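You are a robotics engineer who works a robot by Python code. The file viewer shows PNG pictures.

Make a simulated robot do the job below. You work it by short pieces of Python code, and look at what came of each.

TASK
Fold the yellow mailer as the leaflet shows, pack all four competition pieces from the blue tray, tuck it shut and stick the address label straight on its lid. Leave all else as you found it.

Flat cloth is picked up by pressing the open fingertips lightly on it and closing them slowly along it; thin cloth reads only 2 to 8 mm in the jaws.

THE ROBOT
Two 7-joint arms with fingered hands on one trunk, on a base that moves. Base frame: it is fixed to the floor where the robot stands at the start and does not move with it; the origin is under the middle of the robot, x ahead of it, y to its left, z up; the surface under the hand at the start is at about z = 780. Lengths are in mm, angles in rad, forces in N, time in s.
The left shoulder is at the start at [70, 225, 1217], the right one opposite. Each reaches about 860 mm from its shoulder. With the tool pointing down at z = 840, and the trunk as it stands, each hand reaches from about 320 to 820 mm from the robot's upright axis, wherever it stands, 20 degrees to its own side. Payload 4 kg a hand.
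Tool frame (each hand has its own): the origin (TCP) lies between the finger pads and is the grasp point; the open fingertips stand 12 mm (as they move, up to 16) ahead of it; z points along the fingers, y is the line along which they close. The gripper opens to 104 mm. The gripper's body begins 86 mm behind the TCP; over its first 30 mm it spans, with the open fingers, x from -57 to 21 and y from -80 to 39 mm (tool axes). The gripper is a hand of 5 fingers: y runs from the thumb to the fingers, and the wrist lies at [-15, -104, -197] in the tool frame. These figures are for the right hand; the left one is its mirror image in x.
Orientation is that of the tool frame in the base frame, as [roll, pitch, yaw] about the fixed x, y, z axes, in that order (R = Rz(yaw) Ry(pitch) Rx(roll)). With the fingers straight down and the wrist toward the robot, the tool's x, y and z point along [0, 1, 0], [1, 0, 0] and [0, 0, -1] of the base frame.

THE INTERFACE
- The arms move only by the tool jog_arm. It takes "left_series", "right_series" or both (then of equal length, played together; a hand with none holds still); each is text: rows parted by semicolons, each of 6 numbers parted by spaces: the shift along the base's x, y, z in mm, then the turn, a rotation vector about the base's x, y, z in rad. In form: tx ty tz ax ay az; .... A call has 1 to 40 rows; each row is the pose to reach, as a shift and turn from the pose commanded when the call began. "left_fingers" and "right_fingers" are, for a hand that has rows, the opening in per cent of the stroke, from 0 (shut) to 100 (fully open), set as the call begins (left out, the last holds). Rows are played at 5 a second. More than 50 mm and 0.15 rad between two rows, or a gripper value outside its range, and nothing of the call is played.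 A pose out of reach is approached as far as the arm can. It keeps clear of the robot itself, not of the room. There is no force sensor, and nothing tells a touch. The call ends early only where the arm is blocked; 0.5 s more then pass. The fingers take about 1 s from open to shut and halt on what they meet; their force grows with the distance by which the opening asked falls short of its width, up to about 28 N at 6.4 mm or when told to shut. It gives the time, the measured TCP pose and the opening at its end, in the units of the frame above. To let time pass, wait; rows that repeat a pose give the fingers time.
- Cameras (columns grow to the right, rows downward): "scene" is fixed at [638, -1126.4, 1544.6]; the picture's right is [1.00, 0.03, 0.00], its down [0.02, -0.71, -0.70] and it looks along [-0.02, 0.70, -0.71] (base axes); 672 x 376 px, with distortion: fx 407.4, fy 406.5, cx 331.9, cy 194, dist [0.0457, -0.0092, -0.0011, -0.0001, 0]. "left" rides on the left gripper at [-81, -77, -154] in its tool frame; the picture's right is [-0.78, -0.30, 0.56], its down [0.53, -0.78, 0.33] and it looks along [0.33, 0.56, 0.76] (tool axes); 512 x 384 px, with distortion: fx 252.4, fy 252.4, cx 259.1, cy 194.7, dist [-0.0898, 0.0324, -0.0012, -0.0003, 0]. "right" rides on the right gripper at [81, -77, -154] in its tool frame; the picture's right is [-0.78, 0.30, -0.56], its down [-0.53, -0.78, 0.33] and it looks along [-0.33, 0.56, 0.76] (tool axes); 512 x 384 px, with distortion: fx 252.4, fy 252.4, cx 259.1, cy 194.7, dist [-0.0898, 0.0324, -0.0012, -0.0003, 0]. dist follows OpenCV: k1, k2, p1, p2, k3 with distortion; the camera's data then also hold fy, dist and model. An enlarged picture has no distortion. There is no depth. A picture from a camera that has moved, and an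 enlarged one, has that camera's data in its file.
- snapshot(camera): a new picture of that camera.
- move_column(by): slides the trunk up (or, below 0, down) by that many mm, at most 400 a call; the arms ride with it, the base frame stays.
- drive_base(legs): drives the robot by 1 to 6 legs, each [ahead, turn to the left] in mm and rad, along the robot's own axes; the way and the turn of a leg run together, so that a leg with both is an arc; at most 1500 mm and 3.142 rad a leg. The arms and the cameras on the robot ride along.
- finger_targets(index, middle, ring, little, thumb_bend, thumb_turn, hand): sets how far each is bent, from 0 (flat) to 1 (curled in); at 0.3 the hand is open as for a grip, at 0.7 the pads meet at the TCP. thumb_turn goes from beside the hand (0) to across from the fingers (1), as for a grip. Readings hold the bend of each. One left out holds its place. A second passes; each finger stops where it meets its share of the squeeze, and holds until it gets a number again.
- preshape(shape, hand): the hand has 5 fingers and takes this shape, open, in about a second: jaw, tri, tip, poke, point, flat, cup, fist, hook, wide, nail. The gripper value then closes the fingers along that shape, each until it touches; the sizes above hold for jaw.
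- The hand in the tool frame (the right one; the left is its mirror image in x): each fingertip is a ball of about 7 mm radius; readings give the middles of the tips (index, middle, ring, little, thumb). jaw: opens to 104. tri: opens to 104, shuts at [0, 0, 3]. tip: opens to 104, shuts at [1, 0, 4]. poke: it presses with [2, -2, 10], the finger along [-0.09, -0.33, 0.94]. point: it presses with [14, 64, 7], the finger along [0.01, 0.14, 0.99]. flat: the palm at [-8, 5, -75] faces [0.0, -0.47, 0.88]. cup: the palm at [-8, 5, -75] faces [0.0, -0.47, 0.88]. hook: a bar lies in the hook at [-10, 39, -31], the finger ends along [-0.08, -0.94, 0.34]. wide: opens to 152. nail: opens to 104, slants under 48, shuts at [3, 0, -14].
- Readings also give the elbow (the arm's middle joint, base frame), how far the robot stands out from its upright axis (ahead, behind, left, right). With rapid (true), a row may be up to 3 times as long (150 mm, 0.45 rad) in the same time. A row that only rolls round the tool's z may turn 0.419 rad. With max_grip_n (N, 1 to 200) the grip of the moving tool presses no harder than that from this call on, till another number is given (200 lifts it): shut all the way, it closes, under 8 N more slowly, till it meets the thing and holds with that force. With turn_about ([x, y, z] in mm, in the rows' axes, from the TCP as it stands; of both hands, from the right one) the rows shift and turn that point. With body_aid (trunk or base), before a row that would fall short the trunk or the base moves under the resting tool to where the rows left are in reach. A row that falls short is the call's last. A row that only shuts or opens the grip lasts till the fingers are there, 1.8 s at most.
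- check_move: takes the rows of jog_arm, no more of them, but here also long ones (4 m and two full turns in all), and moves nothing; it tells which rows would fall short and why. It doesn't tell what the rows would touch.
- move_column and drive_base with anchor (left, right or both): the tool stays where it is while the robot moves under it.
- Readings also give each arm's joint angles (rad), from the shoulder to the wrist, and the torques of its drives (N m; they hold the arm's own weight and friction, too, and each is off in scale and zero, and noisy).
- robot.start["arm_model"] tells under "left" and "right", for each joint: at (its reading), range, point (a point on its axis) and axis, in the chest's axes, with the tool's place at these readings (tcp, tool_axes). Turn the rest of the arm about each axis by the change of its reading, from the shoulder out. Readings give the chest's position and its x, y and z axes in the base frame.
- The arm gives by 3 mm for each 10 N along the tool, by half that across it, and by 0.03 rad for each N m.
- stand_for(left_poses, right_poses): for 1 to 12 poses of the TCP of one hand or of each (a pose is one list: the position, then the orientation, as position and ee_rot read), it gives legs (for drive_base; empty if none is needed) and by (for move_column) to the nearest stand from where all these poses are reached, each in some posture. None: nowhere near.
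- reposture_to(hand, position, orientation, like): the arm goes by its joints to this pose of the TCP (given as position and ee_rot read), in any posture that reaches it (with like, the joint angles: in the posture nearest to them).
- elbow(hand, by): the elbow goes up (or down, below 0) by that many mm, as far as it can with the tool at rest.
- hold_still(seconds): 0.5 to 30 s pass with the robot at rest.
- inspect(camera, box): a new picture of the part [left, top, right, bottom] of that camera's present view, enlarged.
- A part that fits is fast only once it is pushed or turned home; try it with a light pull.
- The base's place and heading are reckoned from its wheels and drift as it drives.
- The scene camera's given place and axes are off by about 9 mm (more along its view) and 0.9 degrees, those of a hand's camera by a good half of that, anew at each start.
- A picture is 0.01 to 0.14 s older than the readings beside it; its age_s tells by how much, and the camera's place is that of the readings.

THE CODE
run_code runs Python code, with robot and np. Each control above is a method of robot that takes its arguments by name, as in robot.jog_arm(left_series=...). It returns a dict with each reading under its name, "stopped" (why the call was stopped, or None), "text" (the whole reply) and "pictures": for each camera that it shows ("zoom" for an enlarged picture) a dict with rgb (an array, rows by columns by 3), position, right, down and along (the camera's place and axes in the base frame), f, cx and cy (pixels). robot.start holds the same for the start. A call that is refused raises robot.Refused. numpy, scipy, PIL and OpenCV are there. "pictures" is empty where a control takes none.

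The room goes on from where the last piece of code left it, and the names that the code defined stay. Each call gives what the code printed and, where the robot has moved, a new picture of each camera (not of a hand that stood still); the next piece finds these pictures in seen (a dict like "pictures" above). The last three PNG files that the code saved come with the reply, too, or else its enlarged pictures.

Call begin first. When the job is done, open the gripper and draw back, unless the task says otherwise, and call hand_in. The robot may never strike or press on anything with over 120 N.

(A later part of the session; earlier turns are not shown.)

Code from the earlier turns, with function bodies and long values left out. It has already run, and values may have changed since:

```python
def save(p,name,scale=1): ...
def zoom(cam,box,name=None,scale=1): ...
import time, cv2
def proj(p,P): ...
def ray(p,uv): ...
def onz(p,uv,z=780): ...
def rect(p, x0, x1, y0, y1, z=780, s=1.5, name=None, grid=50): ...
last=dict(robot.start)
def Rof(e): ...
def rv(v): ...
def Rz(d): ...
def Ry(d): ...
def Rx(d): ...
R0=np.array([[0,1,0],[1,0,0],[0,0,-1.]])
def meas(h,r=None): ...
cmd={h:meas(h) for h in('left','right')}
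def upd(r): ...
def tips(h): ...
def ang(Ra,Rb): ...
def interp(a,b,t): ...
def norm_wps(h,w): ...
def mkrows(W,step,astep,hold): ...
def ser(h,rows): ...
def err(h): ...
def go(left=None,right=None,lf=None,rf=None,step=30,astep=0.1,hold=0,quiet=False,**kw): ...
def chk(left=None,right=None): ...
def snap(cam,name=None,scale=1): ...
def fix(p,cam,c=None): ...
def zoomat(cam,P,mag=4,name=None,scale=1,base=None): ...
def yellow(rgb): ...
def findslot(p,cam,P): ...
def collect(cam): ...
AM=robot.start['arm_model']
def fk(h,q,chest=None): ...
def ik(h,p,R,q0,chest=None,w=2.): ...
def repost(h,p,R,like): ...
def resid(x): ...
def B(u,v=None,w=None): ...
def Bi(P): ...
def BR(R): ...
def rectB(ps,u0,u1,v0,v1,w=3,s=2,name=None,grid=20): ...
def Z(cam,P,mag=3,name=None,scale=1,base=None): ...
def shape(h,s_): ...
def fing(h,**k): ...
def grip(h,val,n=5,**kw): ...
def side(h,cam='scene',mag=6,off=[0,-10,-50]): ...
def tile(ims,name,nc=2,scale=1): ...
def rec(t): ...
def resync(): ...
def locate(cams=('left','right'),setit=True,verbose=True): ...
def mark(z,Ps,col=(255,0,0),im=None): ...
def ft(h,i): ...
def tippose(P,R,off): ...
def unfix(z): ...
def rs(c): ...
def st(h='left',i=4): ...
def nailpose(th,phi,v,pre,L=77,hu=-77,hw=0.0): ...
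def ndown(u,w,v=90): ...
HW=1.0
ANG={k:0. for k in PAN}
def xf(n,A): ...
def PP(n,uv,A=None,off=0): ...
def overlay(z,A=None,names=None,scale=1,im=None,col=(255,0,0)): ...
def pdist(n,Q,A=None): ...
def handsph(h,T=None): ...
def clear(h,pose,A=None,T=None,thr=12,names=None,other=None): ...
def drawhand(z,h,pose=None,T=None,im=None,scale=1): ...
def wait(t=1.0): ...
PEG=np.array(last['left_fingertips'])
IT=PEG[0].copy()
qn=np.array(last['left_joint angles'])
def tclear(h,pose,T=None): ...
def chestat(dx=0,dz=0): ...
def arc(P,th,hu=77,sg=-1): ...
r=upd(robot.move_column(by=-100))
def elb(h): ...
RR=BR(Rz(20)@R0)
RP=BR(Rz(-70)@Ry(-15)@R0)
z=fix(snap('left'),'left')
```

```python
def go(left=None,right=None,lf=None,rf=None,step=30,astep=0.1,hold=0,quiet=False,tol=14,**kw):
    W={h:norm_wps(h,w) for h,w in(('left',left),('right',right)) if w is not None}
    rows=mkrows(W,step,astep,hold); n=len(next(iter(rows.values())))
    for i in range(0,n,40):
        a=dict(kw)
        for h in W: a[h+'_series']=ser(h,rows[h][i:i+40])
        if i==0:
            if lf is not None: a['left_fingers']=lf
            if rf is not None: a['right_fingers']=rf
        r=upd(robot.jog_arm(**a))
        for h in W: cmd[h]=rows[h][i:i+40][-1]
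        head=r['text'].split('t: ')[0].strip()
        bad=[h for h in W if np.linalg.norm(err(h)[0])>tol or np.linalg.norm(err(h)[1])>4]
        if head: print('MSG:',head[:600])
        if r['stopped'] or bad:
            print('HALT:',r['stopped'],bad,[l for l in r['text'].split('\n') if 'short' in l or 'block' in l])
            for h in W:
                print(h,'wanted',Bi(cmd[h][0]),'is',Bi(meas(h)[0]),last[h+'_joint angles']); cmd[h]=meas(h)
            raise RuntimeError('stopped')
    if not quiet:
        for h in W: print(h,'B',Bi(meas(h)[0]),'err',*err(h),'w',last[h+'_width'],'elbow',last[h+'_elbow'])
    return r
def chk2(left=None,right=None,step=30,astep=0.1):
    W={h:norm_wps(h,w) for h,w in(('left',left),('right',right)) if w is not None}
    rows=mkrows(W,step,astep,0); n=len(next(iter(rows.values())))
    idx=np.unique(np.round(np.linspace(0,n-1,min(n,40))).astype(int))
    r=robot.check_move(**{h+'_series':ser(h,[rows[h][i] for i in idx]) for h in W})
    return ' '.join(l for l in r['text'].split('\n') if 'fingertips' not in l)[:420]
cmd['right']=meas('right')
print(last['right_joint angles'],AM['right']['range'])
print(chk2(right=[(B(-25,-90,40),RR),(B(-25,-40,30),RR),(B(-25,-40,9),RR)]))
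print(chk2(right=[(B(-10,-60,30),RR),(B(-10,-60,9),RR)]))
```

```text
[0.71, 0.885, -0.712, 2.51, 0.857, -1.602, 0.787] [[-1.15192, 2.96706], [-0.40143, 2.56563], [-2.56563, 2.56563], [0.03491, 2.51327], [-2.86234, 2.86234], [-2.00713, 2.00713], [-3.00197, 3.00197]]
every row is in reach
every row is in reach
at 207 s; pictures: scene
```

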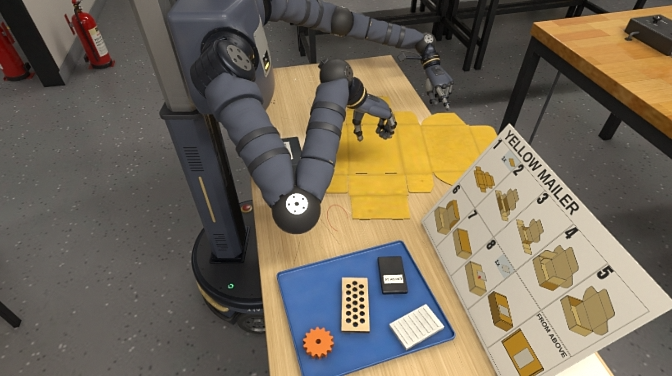

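```python
go(right=[(B(-20,-80,50),RR),(B(-20,-45,30),RR),(B(-20,-45,20),RR)],hold=1)
e=err('right')[0]
go(right=[(B(-20,-45,9),RR)],step=4,hold=1); print(Bi(tips('right')),last['chest position'],last['right_joint angles'])
go(left=[tippose(B(260,205,-30),RP,IT),tippose(B(260,158,-30),RP,IT)],step=15)
go(left=[tippose(B(258,152,-5),RP,IT),tippose(B(256,147,20),RP,IT)],step=10,hold=1)
def views(A=None,name='a.png',cams=('left','right'),scale=1.5,sc=True,smag=2.5,at=(30,0,80),ov=True):
    ims=[]
    for c in cams:
        z=fix(snap(c),c); ims.append(overlay(z,A,scale=scale) if ov else cv2.resize(z['rgb'],None,fx=scale,fy=scale,interpolation=cv2.INTER_CUBIC))
    if ims: tile(ims,name,len(ims))
    if sc:
        z=Z('scene',B(at),smag); tile([overlay(z,A,scale=2) if ov else cv2.resize(z['rgb'],None,fx=2,fy=2,interpolation=cv2.INTER_CUBIC)],'s_'+name,1)
views({'back':10})
```

```text
right B [-19.9 -44.4  20.5] err [0.  0.6 0.5] [-0.1  0.2  0.1] w 41.1 elbow [537.8, -527.3, 896.7]
right B [-18.5 -44.3  14.8] err [1.4 0.8 5.8] [ 0.  -0.1 -0. ] w 41.2 elbow [534.9, -529.5, 895.9]
[[  4.1 -29.2  11.2]
 [ 11.5 -44.6  10.3]
 [ 18.4 -59.3  15. ]
 [ 24.2 -73.   26.7]
 [-46.3 -54.7  12.9]] [313.4, -105.8, 1114.9] [0.513, 0.724, -0.956, 2.391, 0.386, -1.522, 0.874]
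left B [243.  243.1 -79.5] err [ 1.3  0.8 -0.4] [ 0.   0.1 -0. ] w 50.5 elbow [632.1, 259.2, 955.5]
left B [239.  231.6 -30.6] err [ 1.2  0.2 -1.5] [ 0.   0.1 -0. ] w 47.7 elbow [624.6, 289.5, 974.2]
at 214 s; pictures: scene, right, left, a.png, s_a.png
```

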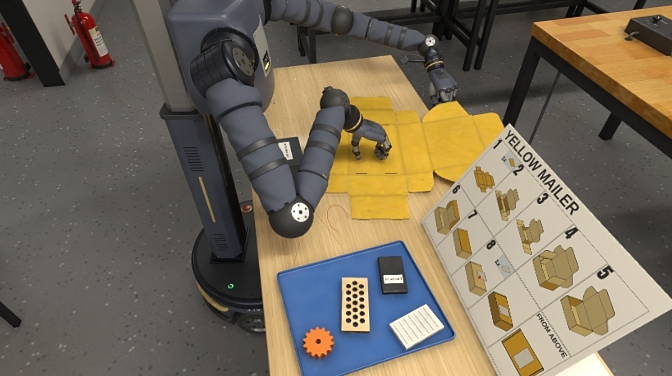

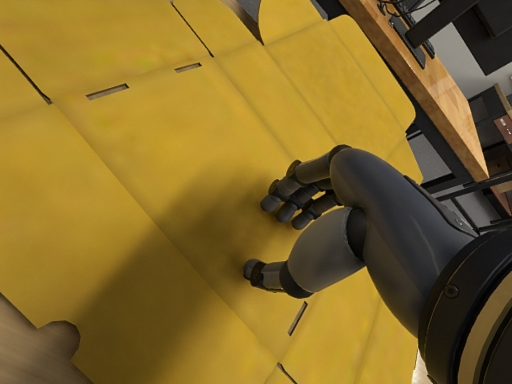

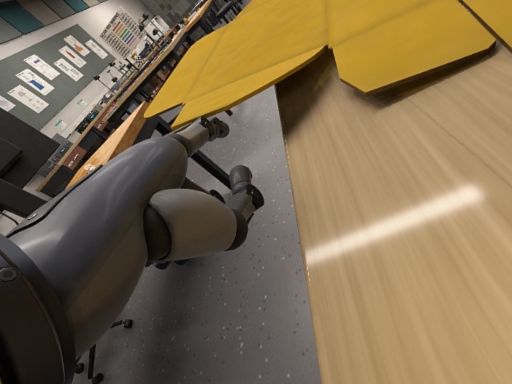

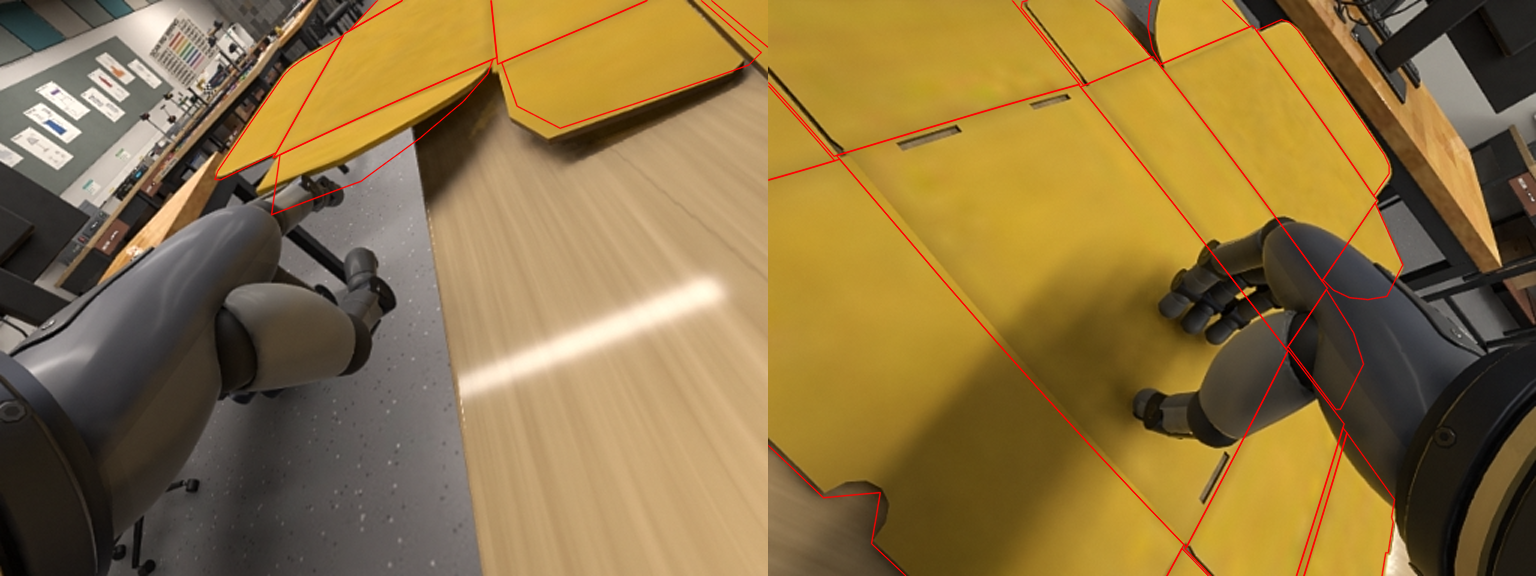

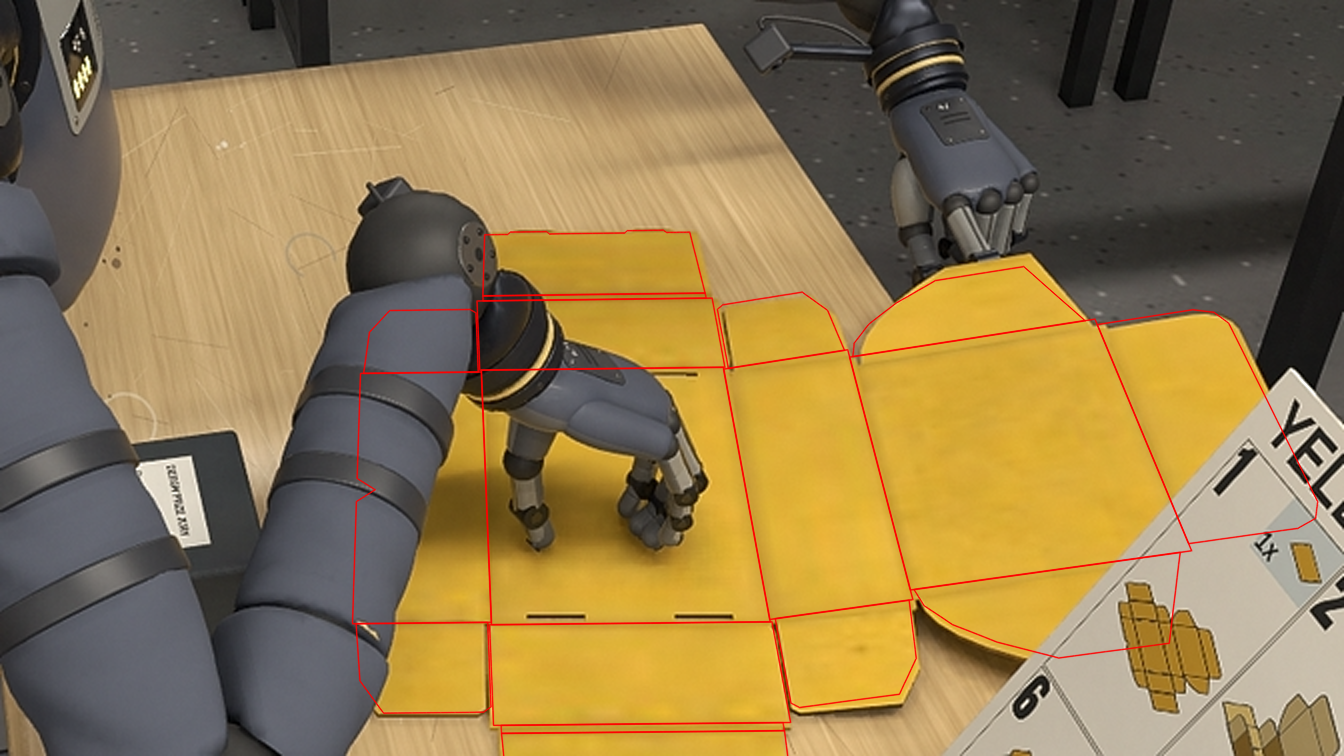

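```python
def peg(th,rad=178,v=135,off=-10,yaw=-75,pit=-20):
    return tippose(B(arc([77+rad,v,HW+off],th)),BR(Rz(yaw)@Ry(pit)@R0),IT)
wp=[peg(15,v=142,off=-12,yaw=-72,pit=-17)]+[peg(t,v=135) for t in(25,35,45,55,65,75)]
print(chk2(left=wp))
go(left=wp,step=15,hold=1)
views({'back':62,'lid':15,'wingL':15})
```

```text
every row is in reach
left B [122.7 216.8 111.7] err [-0.4  0.6 -2.3] [0.2 0.1 0. ] w 55.7 elbow [550.4, 388.4, 1028.0]
at 218 s; pictures: scene, left, a.png, s_a.png
```

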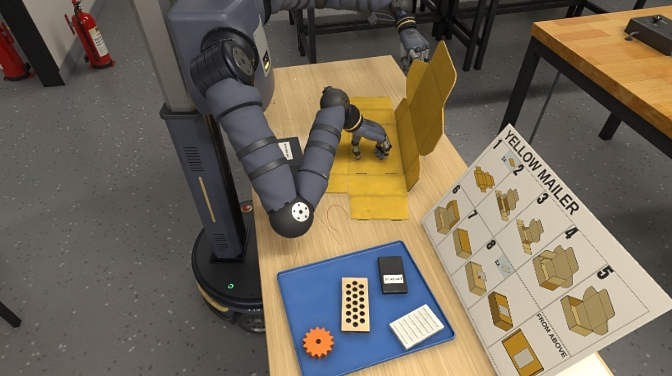

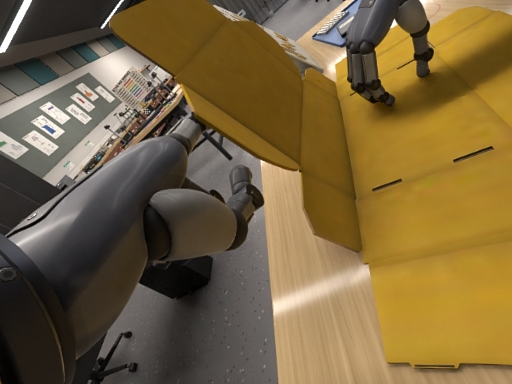

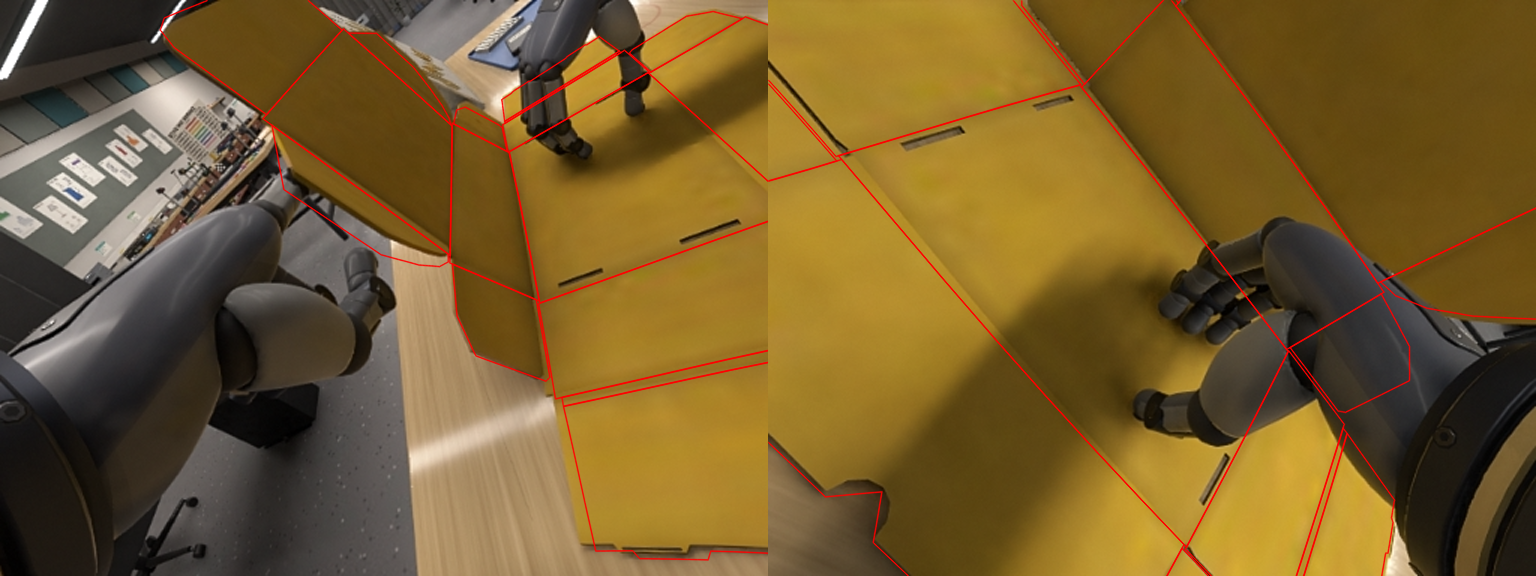

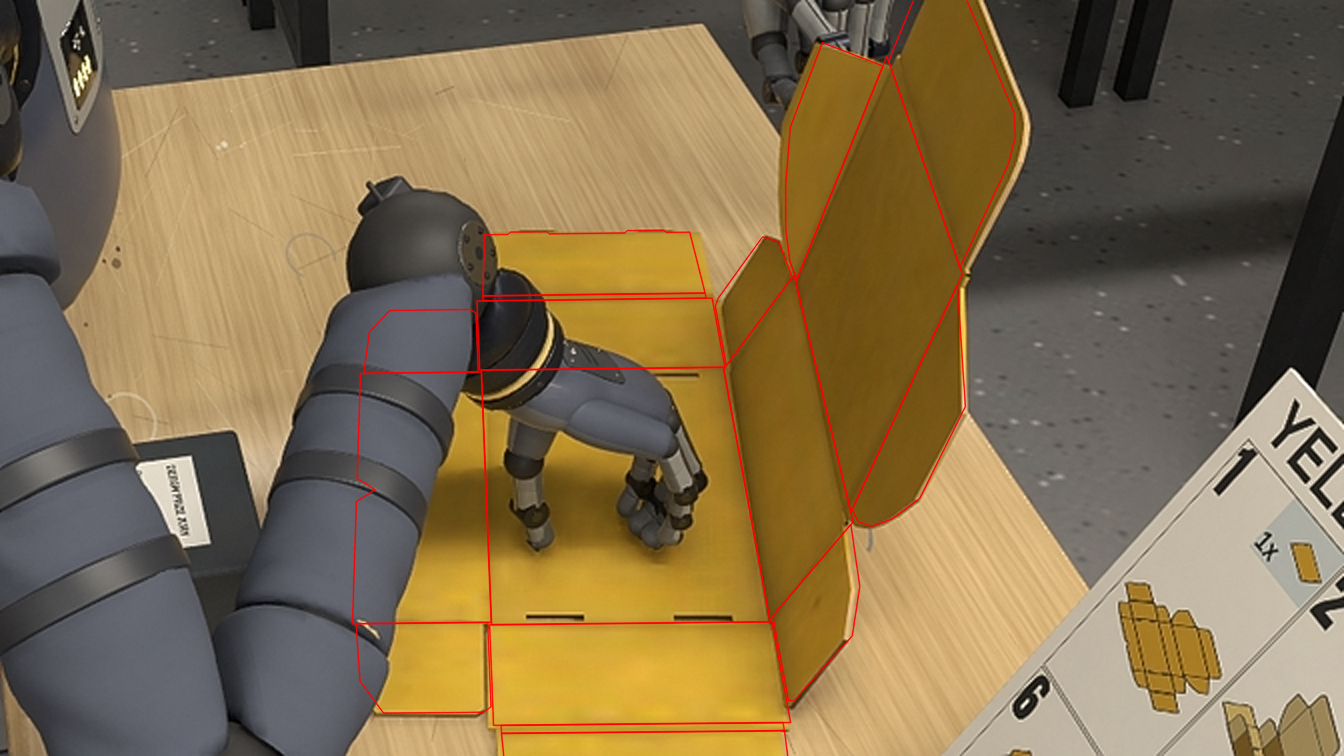

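```python
go(left=[peg(t,v=135) for t in(65,55,45,35,28)],step=15,hold=3)
views({'back':40,'lid':0,'wingL':5},cams=('left',))
```

```text
left B [229.9 217.2  18.5] err [ 0.6  1.  -0.9] [ 0.1 -0.2  0.1] w 50.4 elbow [621.2, 300.2, 986.8]
at 222 s; pictures: scene, left, a.png, s_a.png
```

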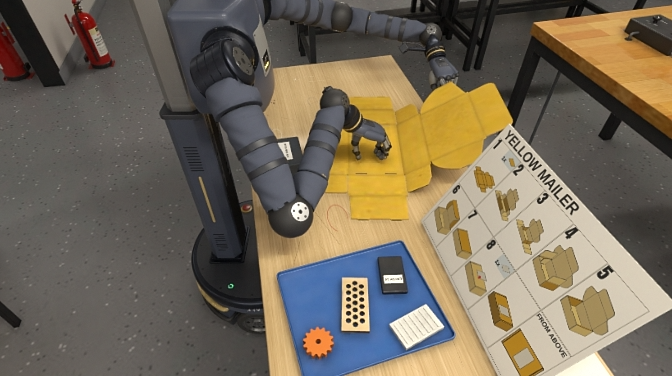

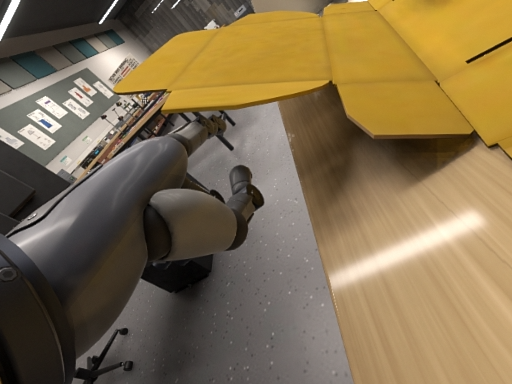

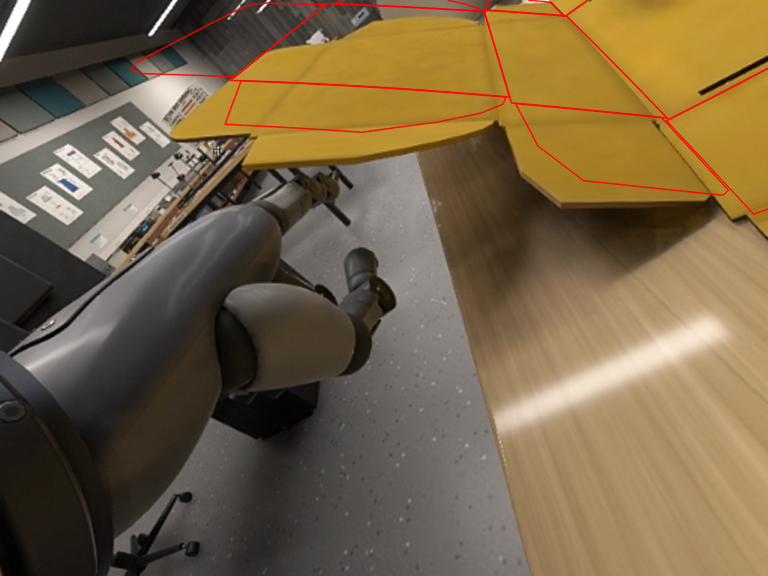

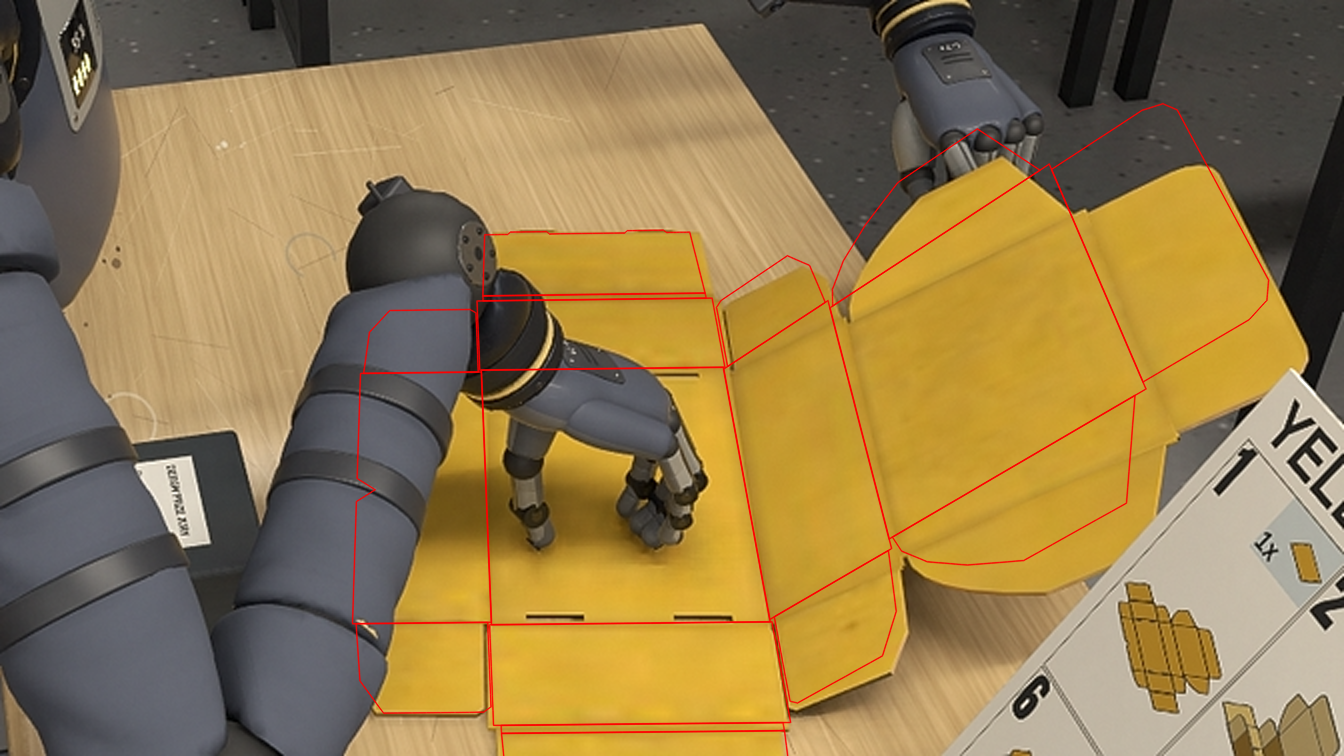

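```python
ANG.update(back=30,lid=0,wingL=5)
JS=np.array([[7.2,3.8,4.4],[-8.6,1.6,4.5],[-26.9,4,0],[-42.3,4.9,-12],[.8,0,1]])
J40=np.array(last['right_fingertips'])
qn=np.array(last['right_joint angles'])
for u,v,yaw,pit in[(-55,-60,0,0),(-58,-80,20,-10),(-60,-90,30,-15),(-60,-100,45,-15),(-60,-100,45,-25),(-60,-60,10,-20)]:
    R=BR(Rz(yaw)@Ry(pit)@R0); pose=tippose(B(u,v,9),R,JS[0])
    print((u,v,yaw,pit))
    for a in(122,130): print('   ',a,clear('right',pose,{'back':a,'lid':8},T=JS,names=['back','lid','flap','wingR','beR'],thr=25))
    for dx in(0,-110):
        q,e=ik('right',*pose,qn,chestat(dx,0))
        with np.printoptions(precision=2): print('    dx',dx,round(e,1),q,fk('right',q,chestat(dx,0))[2][[3,5]].round().tolist())
qn=np.array(last['left_joint angles'])
for th in(35,60,90,110,125):
    pose=peg(th,rad=105,v=95,yaw=-88,pit=-20)
    q,e=ik('left',*pose,qn,chestat(-110,0)); qn=q
    print(th,clear('left',pose,{'back':th-2,'lid':6},T=PEG),round(e,1),np.round(q,2).tolist())
```

```text
(-55, -60, 0, 0)
    122 lid:palm 8+ | flap:wrist 12+ | wingR:palm 9+ | table:middle2 2
    130 lid:palm -14+ | flap:wrist -26+ | wingR:palm -12+ | table:middle2 2
    dx 0 6.4 [ 0.37  0.65 -0.96  2.49  0.11 -1.81  1.12] [[507.0, -510.0, 866.0], [576.0, -233.0, 989.0]]
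    dx -110 0.0 [ 0.57  0.62 -0.9   2.2   0.31 -1.65  1.04] [[449.0, -504.0, 889.0], [570.0, -237.0, 992.0]]
(-58, -80, 20, -10)
    122 lid:palm 13+ | wingR:palm 11+ | table:middle2 2
    130 lid:palm -7+ | flap:flange 13+ | wingR:palm -12+ | table:middle2 2
    dx 0 24.1 [ 0.08  0.91 -0.73  2.49  0.15 -1.19  0.82] [[433.0, -578.0, 905.0], [572.0, -304.0, 955.0]]
    dx -110 0.0 [ 0.47  0.88 -0.87  2.27  0.36 -1.15  0.82] [[402.0, -573.0, 925.0], [551.0, -304.0, 970.0]]
(-60, -90, 30, -15)
    122 lid:palm 20+ | wingR:palm 14+ | table:middle2 2
    130 lid:palm -2+ | flap:palm 24+ | wingR:palm -9+ | table:middle2 2
    dx 0 15.6 [ 0.06  1.16 -0.77  2.49  0.14 -0.82  0.87] [[424.0, -624.0, 973.0], [563.0, -347.0, 946.0]]
    dx -110 0.0 [ 0.44  1.03 -0.88  2.25  0.44 -0.84  0.7 ] [[381.0, -603.0, 956.0], [551.0, -342.0, 957.0]]
(-60, -100, 45, -15)
    122 lid:palm 17+ | wingR:palm 5+ | table:middle2 2
    130 lid:palm -2+ | wingR:palm -17+ | table:middle2 2
    dx 0 0.0 [ 0.35  1.36 -1.02  2.46  0.38 -0.52  0.69] [[442.0, -645.0, 1040.0], [581.0, -381.0, 957.0]]
    dx -110 0.1 [ 0.54  1.12 -0.94  2.14  0.89 -0.61  0.22] [[383.0, -618.0, 987.0], [581.0, -381.0, 957.0]]
(-60, -100, 45, -25)
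    122 wingR:palm 17+ | table:middle2 1
    130 lid:palm 15+ | wingR:palm -6+ | table:middle2 1
    dx 0 0.1 [-0.    1.39 -0.79  2.42 -0.16 -0.3   1.09] [[417.0, -649.0, 1042.0], [563.0, -400.0, 927.0]]
    dx -110 0.1 [ 0.6   1.21 -1.14  2.13  0.58 -0.27  0.51] [[374.0, -631.0, 1012.0], [563.0, -400.0, 927.0]]
(-60, -60, 10, -20)
    122 table:middle2 2
    130 lid:palm 8+ | wingR:palm 8+ | table:middle2 2
    dx 0 23.6 [-0.02  0.76 -0.93  2.49 -0.44 -1.27  1.06] [[407.0, -544.0, 867.0], [520.0, -260.0, 922.0]]
    dx -110 0.0 [ 0.36  0.78 -0.94  2.32 -0.09 -1.24  1.06] [[387.0, -548.0, 890.0], [510.0, -267.0, 942.0]]
35 lid:index2 -7- | wingL:palm -9+ 26.9 [1.26, 0.14, -1.09, 0.13, 2.11, -1.38, -1.8]
60 lid:index1 -8- | beL:thumb2 5- | wingL:palm -10- 0.0 [1.24, 0.25, -1.1, 0.37, 2.11, -1.39, -1.65]
90 lid:index2 0- | beL:thumb2 3+ | wingL:index1 1- 0.0 [1.13, 0.53, -1.11, 0.99, 2.1, -1.22, -1.37]
110 lid:index2 0- | beL:thumb2 9+ | wingL:thumb2 3+ 0.0 [1.06, 0.65, -1.11, 1.22, 2.09, -1.14, -1.29]
125 lid:index2 0- | beL:middle0 8- | wingL:thumb2 2+ 0.0 [1.01, 0.71, -1.12, 1.34, 2.08, -1.09, -1.26]
at 222 s; pictures: none, as the robot has not moved
```

```python
for a in(85,90,95): print(a,clear('right',meas('right'),{'back':a,'lid':14},names=['back','lid','flap','wingR','wingL'],thr=40))
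go(left=[peg(t,v=135) for t in(40,55,70,80,90,102)],step=20,hold=1)
z=Z('scene',B(30,0,120),2.2); im1=overlay(z,{'back':88,'lid':15,'wingL':24})
go(left=[peg(t,v=135) for t in(90,75,60,48)]+[peg(48,v=215)],step=25,hold=2)
z=Z('scene',B(30,0,120),2.2); im2=overlay(z,{'back':58,'lid':0,'wingL':5})
tile([im1,im2],'a.png',1,1.7)
```

```text
85 back:ring0 37+ | table:middle2 3
90 back:ring0 33+ | lid:palm 33+ | table:middle2 3
95 back:ring0 28+ | lid:palm 22+ | wingR:palm 37+ | table:middle2 3
left B [ 41.3 217.5 120.1] err [ 1.2  1.4 -0.7] [0.1 0.  0.2] w 48.5 elbow [493.7, 424.7, 1049.4]
left B [194.1 297.1  66.9] err [ 0.1  0.9 -3.3] [ 0.1 -0.1  0. ] w 51.4 elbow [579.8, 356.7, 1004.2]
at 229 s; pictures: scene, left, a.png
```

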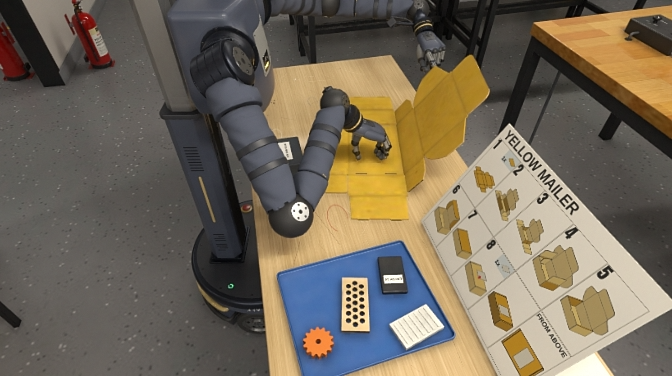

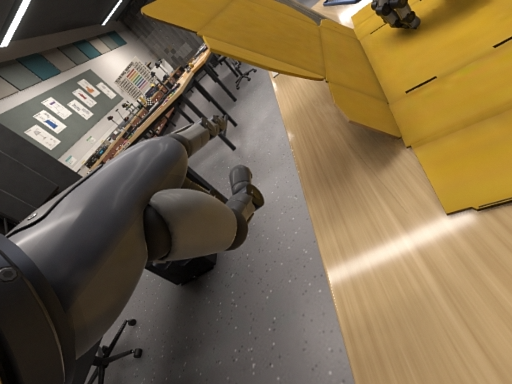

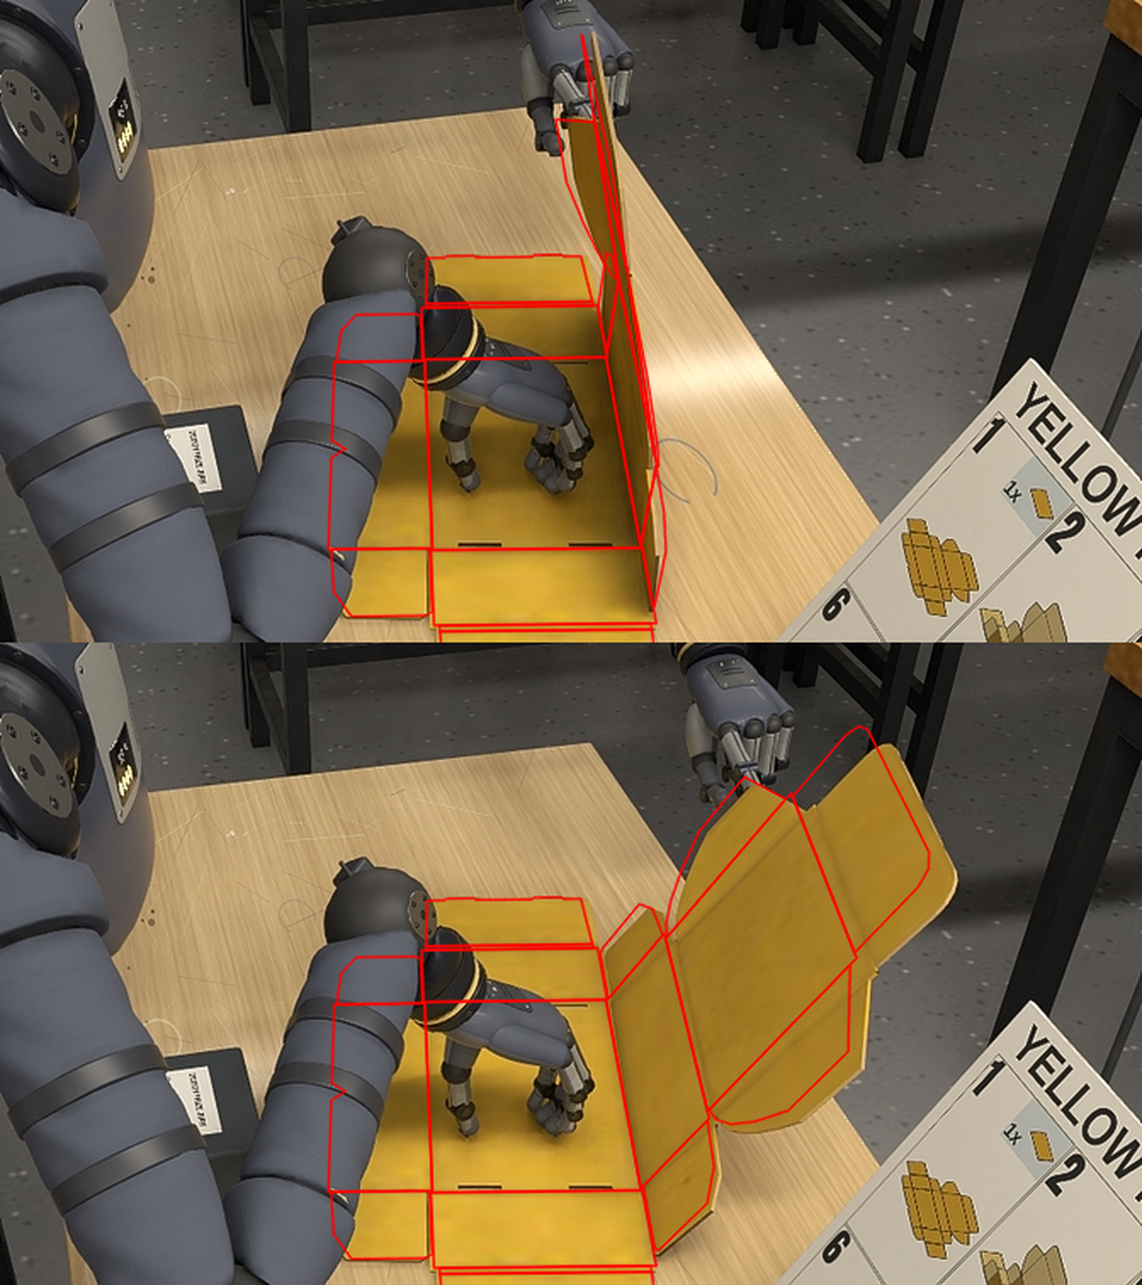

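```python
ANG.update(back=52,lid=0,wingL=5)
def softsync(h=None):
    for k in([h] if h else cmd): cmd[k]=meas(k)
go(right=(B(-20,-50,30),RR))
r=upd(robot.move_column(by=90)); print(r['stopped'],r['chest position'])
r=upd(robot.drive_base(legs=[[-110,0]])); print(r['stopped'],r['robot x, y, heading'])
wait(0.5); softsync()
go(left=(B(-60,220,170),BR(Rz(-35)@R0)),right=(B(-30,-130,170),BR(Rz(35)@R0)),hold=2)
locate()
shape('left','nail'); grip('left',45,8); fing('left',index=0.0); wait(1.5)
TH=ft('left',4); print(last['left_fingertips'])
views()
```

```text
right B [-19.9 -48.5  30.9] err [0.  1.5 0.9] [-0.1  0.1  0. ] w 42.2 elbow [540.2, -533.8, 903.4]
None [314.6, -106.4, 1205.9]
None [203.0, -112.6, 0.033]
left B [-62.1 221.8 169.7] err [-2.2  1.7 -0.3] [ 0.1  0.2 -0.1] w 51.4 elbow [425.7, 401.9, 1142.7]
right B [ -30.7 -129.4  170.3] err [-0.7  0.6  0.3] [ 0.3 -0.1  0. ] w 41.9 elbow [437.9, -585.0, 1061.9]
left 0 [ 4.  -1.9  0. ]
left 1 [ 4.1 -0.6  0. ]
left 2 [ 0.6 -2.   0. ]
left 3 [ 0.5 -0.7  0. ]
right 0 [ 3.1 -1.8  0. ]
right 1 [ 2.9 -0.4  0. ]
right 2 [-0.6 -2.8  0. ]
right 3 [-0.7 -1.7  0. ]
box [ 733.2 -152.2] 0.4 n 8
[[-10.8, 92.2, -21.2], [9.0, -4.3, -47.3], [24.7, -6.8, -54.8], [37.2, -7.7, -61.7], [-1.2, -30.8, -15.8]]
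at 243 s; pictures: scene, right, left, a.png, s_a.png
```

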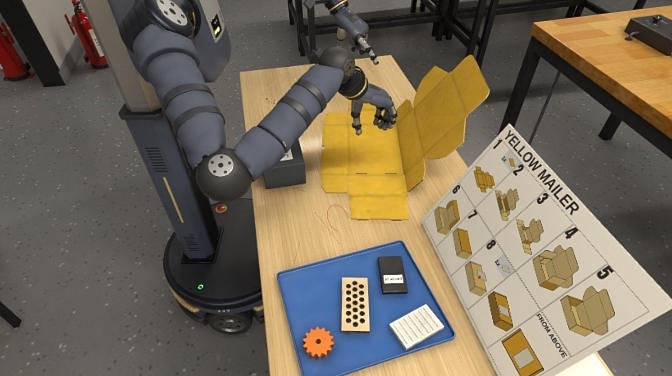

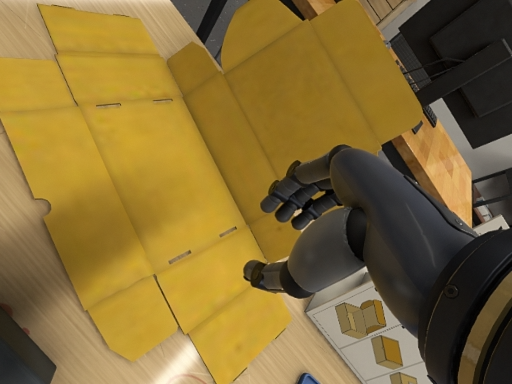

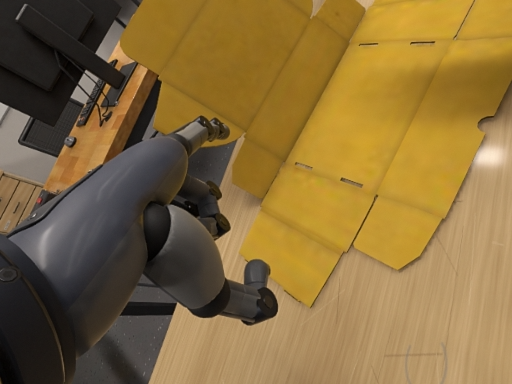

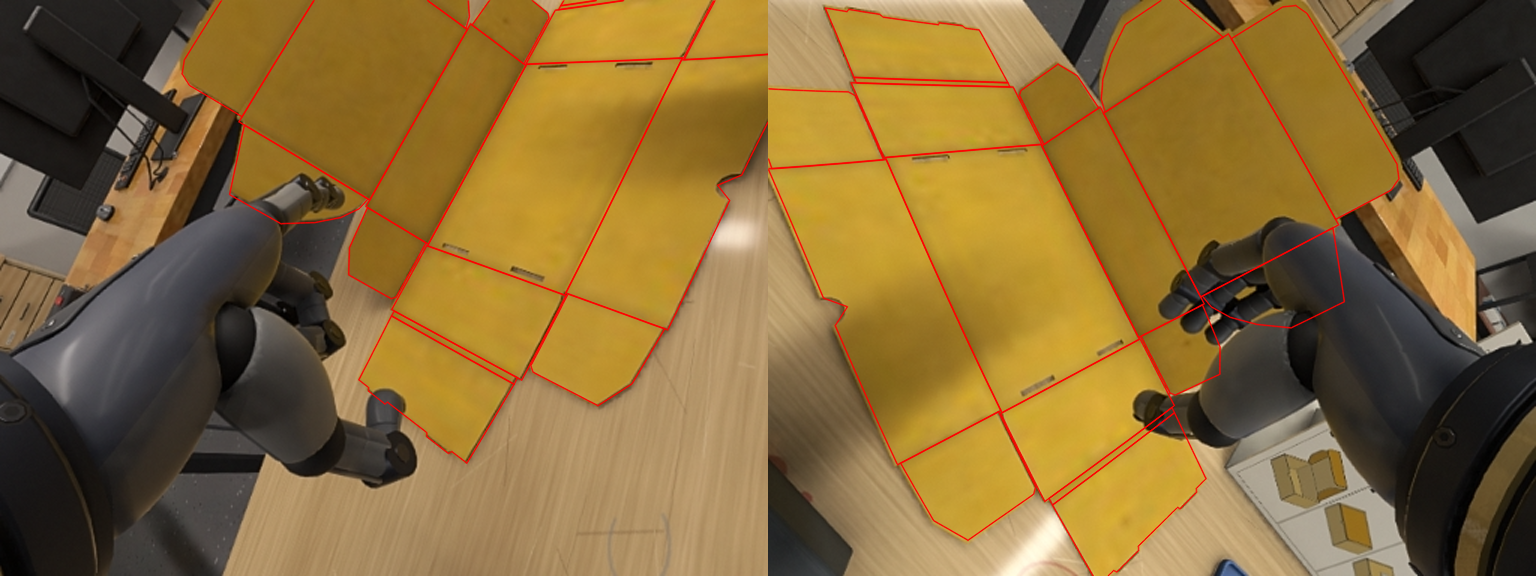

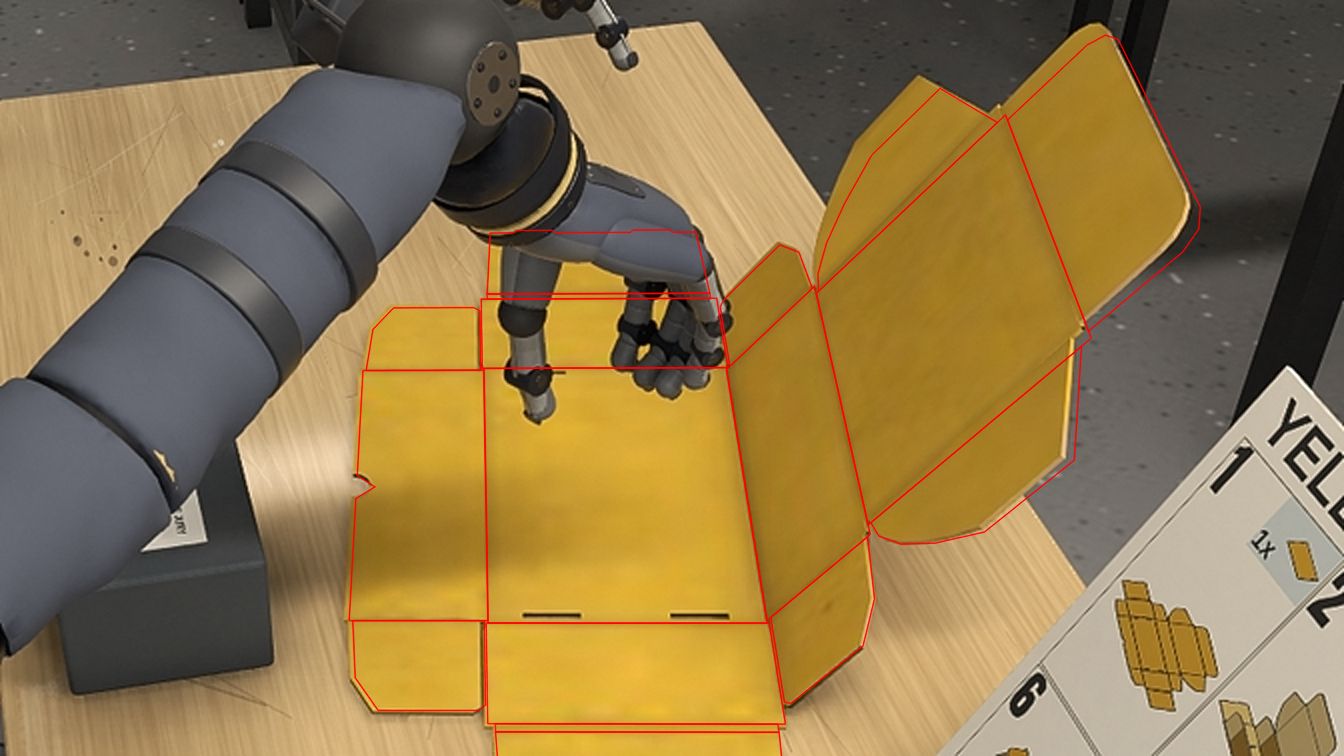

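```python
ANG.update(back=52.5,lid=2,wingL=10)
RL=BR(Ry(-3)@R0)
RI=ft('right',0)
def press(th,rad=130,v=-10): return tippose(B(arc([77+rad,v,HW+10],th)),BR(Rz(5)@Ry(-15)@R0),RI)
print(clear('right',press(60)),'#',clear('right',press(54)),'#',clear('right',press(30),{'back':30}))
go(left=[tippose(B(-185,100,120),RL,TH)],right=[press(75),press(62)])
go(right=[press(t) for t in(55,48,41,34,28)],step=10,hold=2)
print(Bi(tips('left')))
views(cams=('left',))
```

```text
# lid:middle2 2+ # lid:middle2 -2+
left B [-154.8  102.5  104.3] err [-1.4  1.2 -1.5] [-0.2 -0.  -0.3] w 114.2 elbow [501.7, 268.4, 1024.9]
right B [100.6 -18.1 117. ] err [-0.6 -0.6  0.2] [-0.1  0.2 -0. ] w 41.9 elbow [502.4, -440.1, 984.0]
right B [158.6 -17.3  67.6] err [-0.4  0.2  0.4] [-0.1  0.2  0.1] w 41.9 elbow [516.3, -408.0, 981.9]
[[ -59.4   91.2  134.1]
 [-161.4  111.7  151.1]
 [-164.4  127.4  158.4]
 [-165.7  139.9  165.2]
 [-186.2  101.3  118.2]]
at 248 s; pictures: scene, right, left, a.png, s_a.png
```

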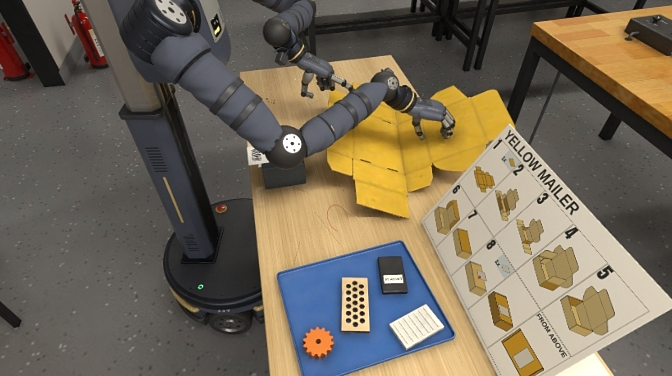

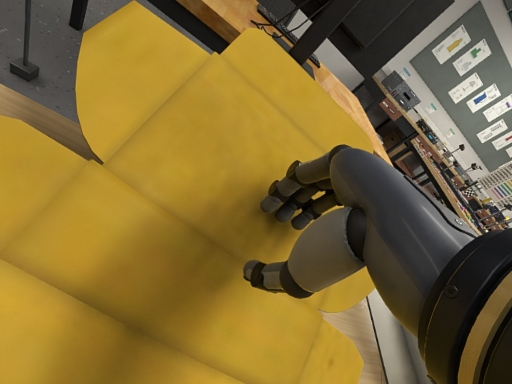

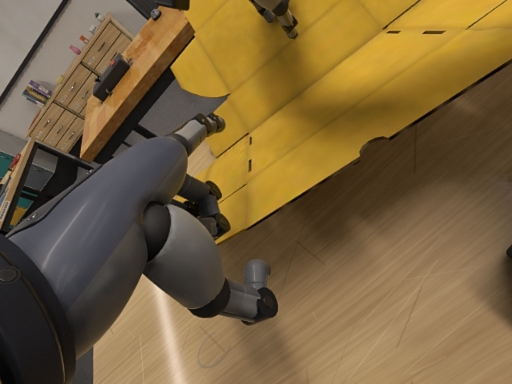

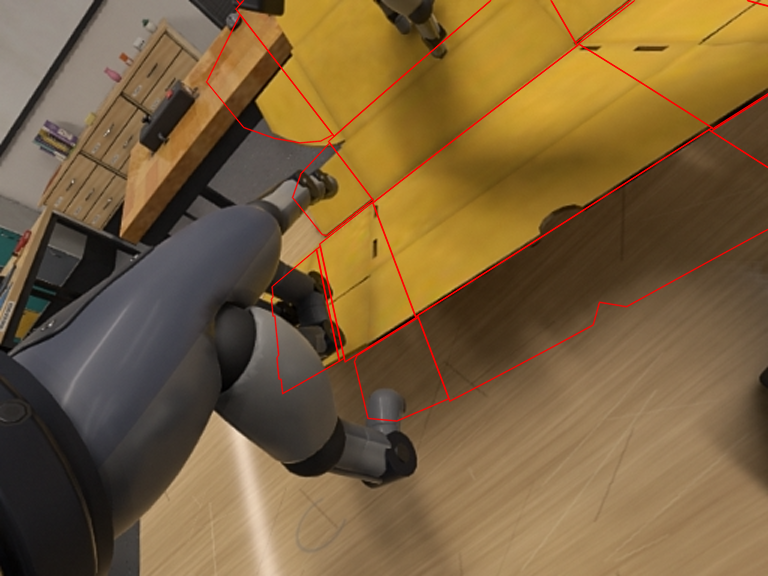

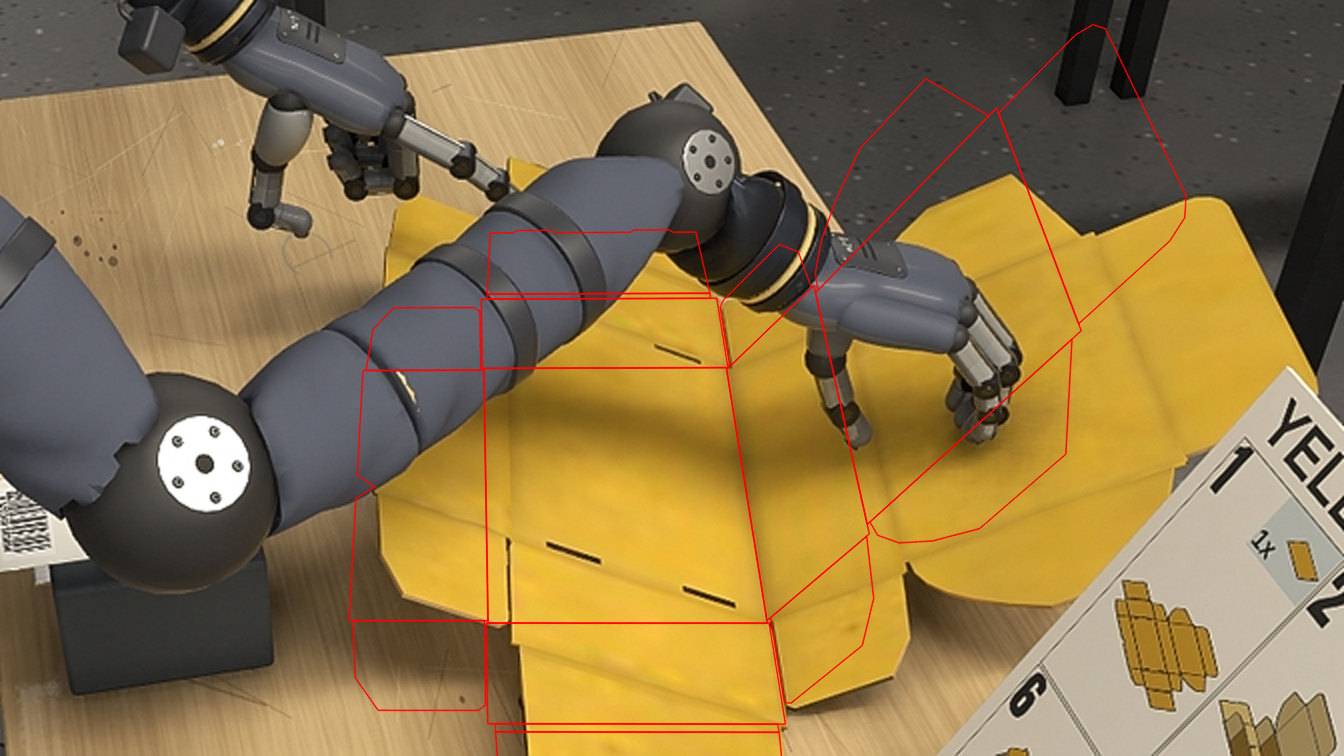

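```python
fing('left',middle=0.0,ring=0.0,little=0.0); wait(1)
TH=ft('left',4); print(last['left_fingertips'])
go(right=[press(t) for t in(34,41)],step=10,hold=1)
RL=BR(Ry(-22)@R0)
print(clear('left',tippose(B(-139,85,26),RL,TH),other=(meas('right'),None),thr=20))
go(left=[tippose(B(-185,85,80),RL,TH),tippose(B(-180,85,26),RL,TH),tippose(B(-139,85,26),RL,TH)],step=15,hold=1)
views(cams=('left',),ov=False)
```

```text
[[-11.7, 96.6, -24.8], [9.8, 57.7, -7.1], [28.7, 46.1, -11.2], [43.2, 34.5, -25.2], [-1.2, -30.8, -15.8]]
right B [140.2 -17.4  90. ] err [-0.3  0.2 -0.2] [-0.1  0.2 -0. ] w 41.9 elbow [515.4, -421.8, 987.8]
front:thumb1 13+ | table:thumb1 15
left B [-105.3   87.7   23.3] err [-0.8  1.5  0.4] [-0.2 -0.1  0.1] w 113.1 elbow [490.6, 254.0, 997.3]
at 254 s; pictures: scene, right, left, a.png, s_a.png
```

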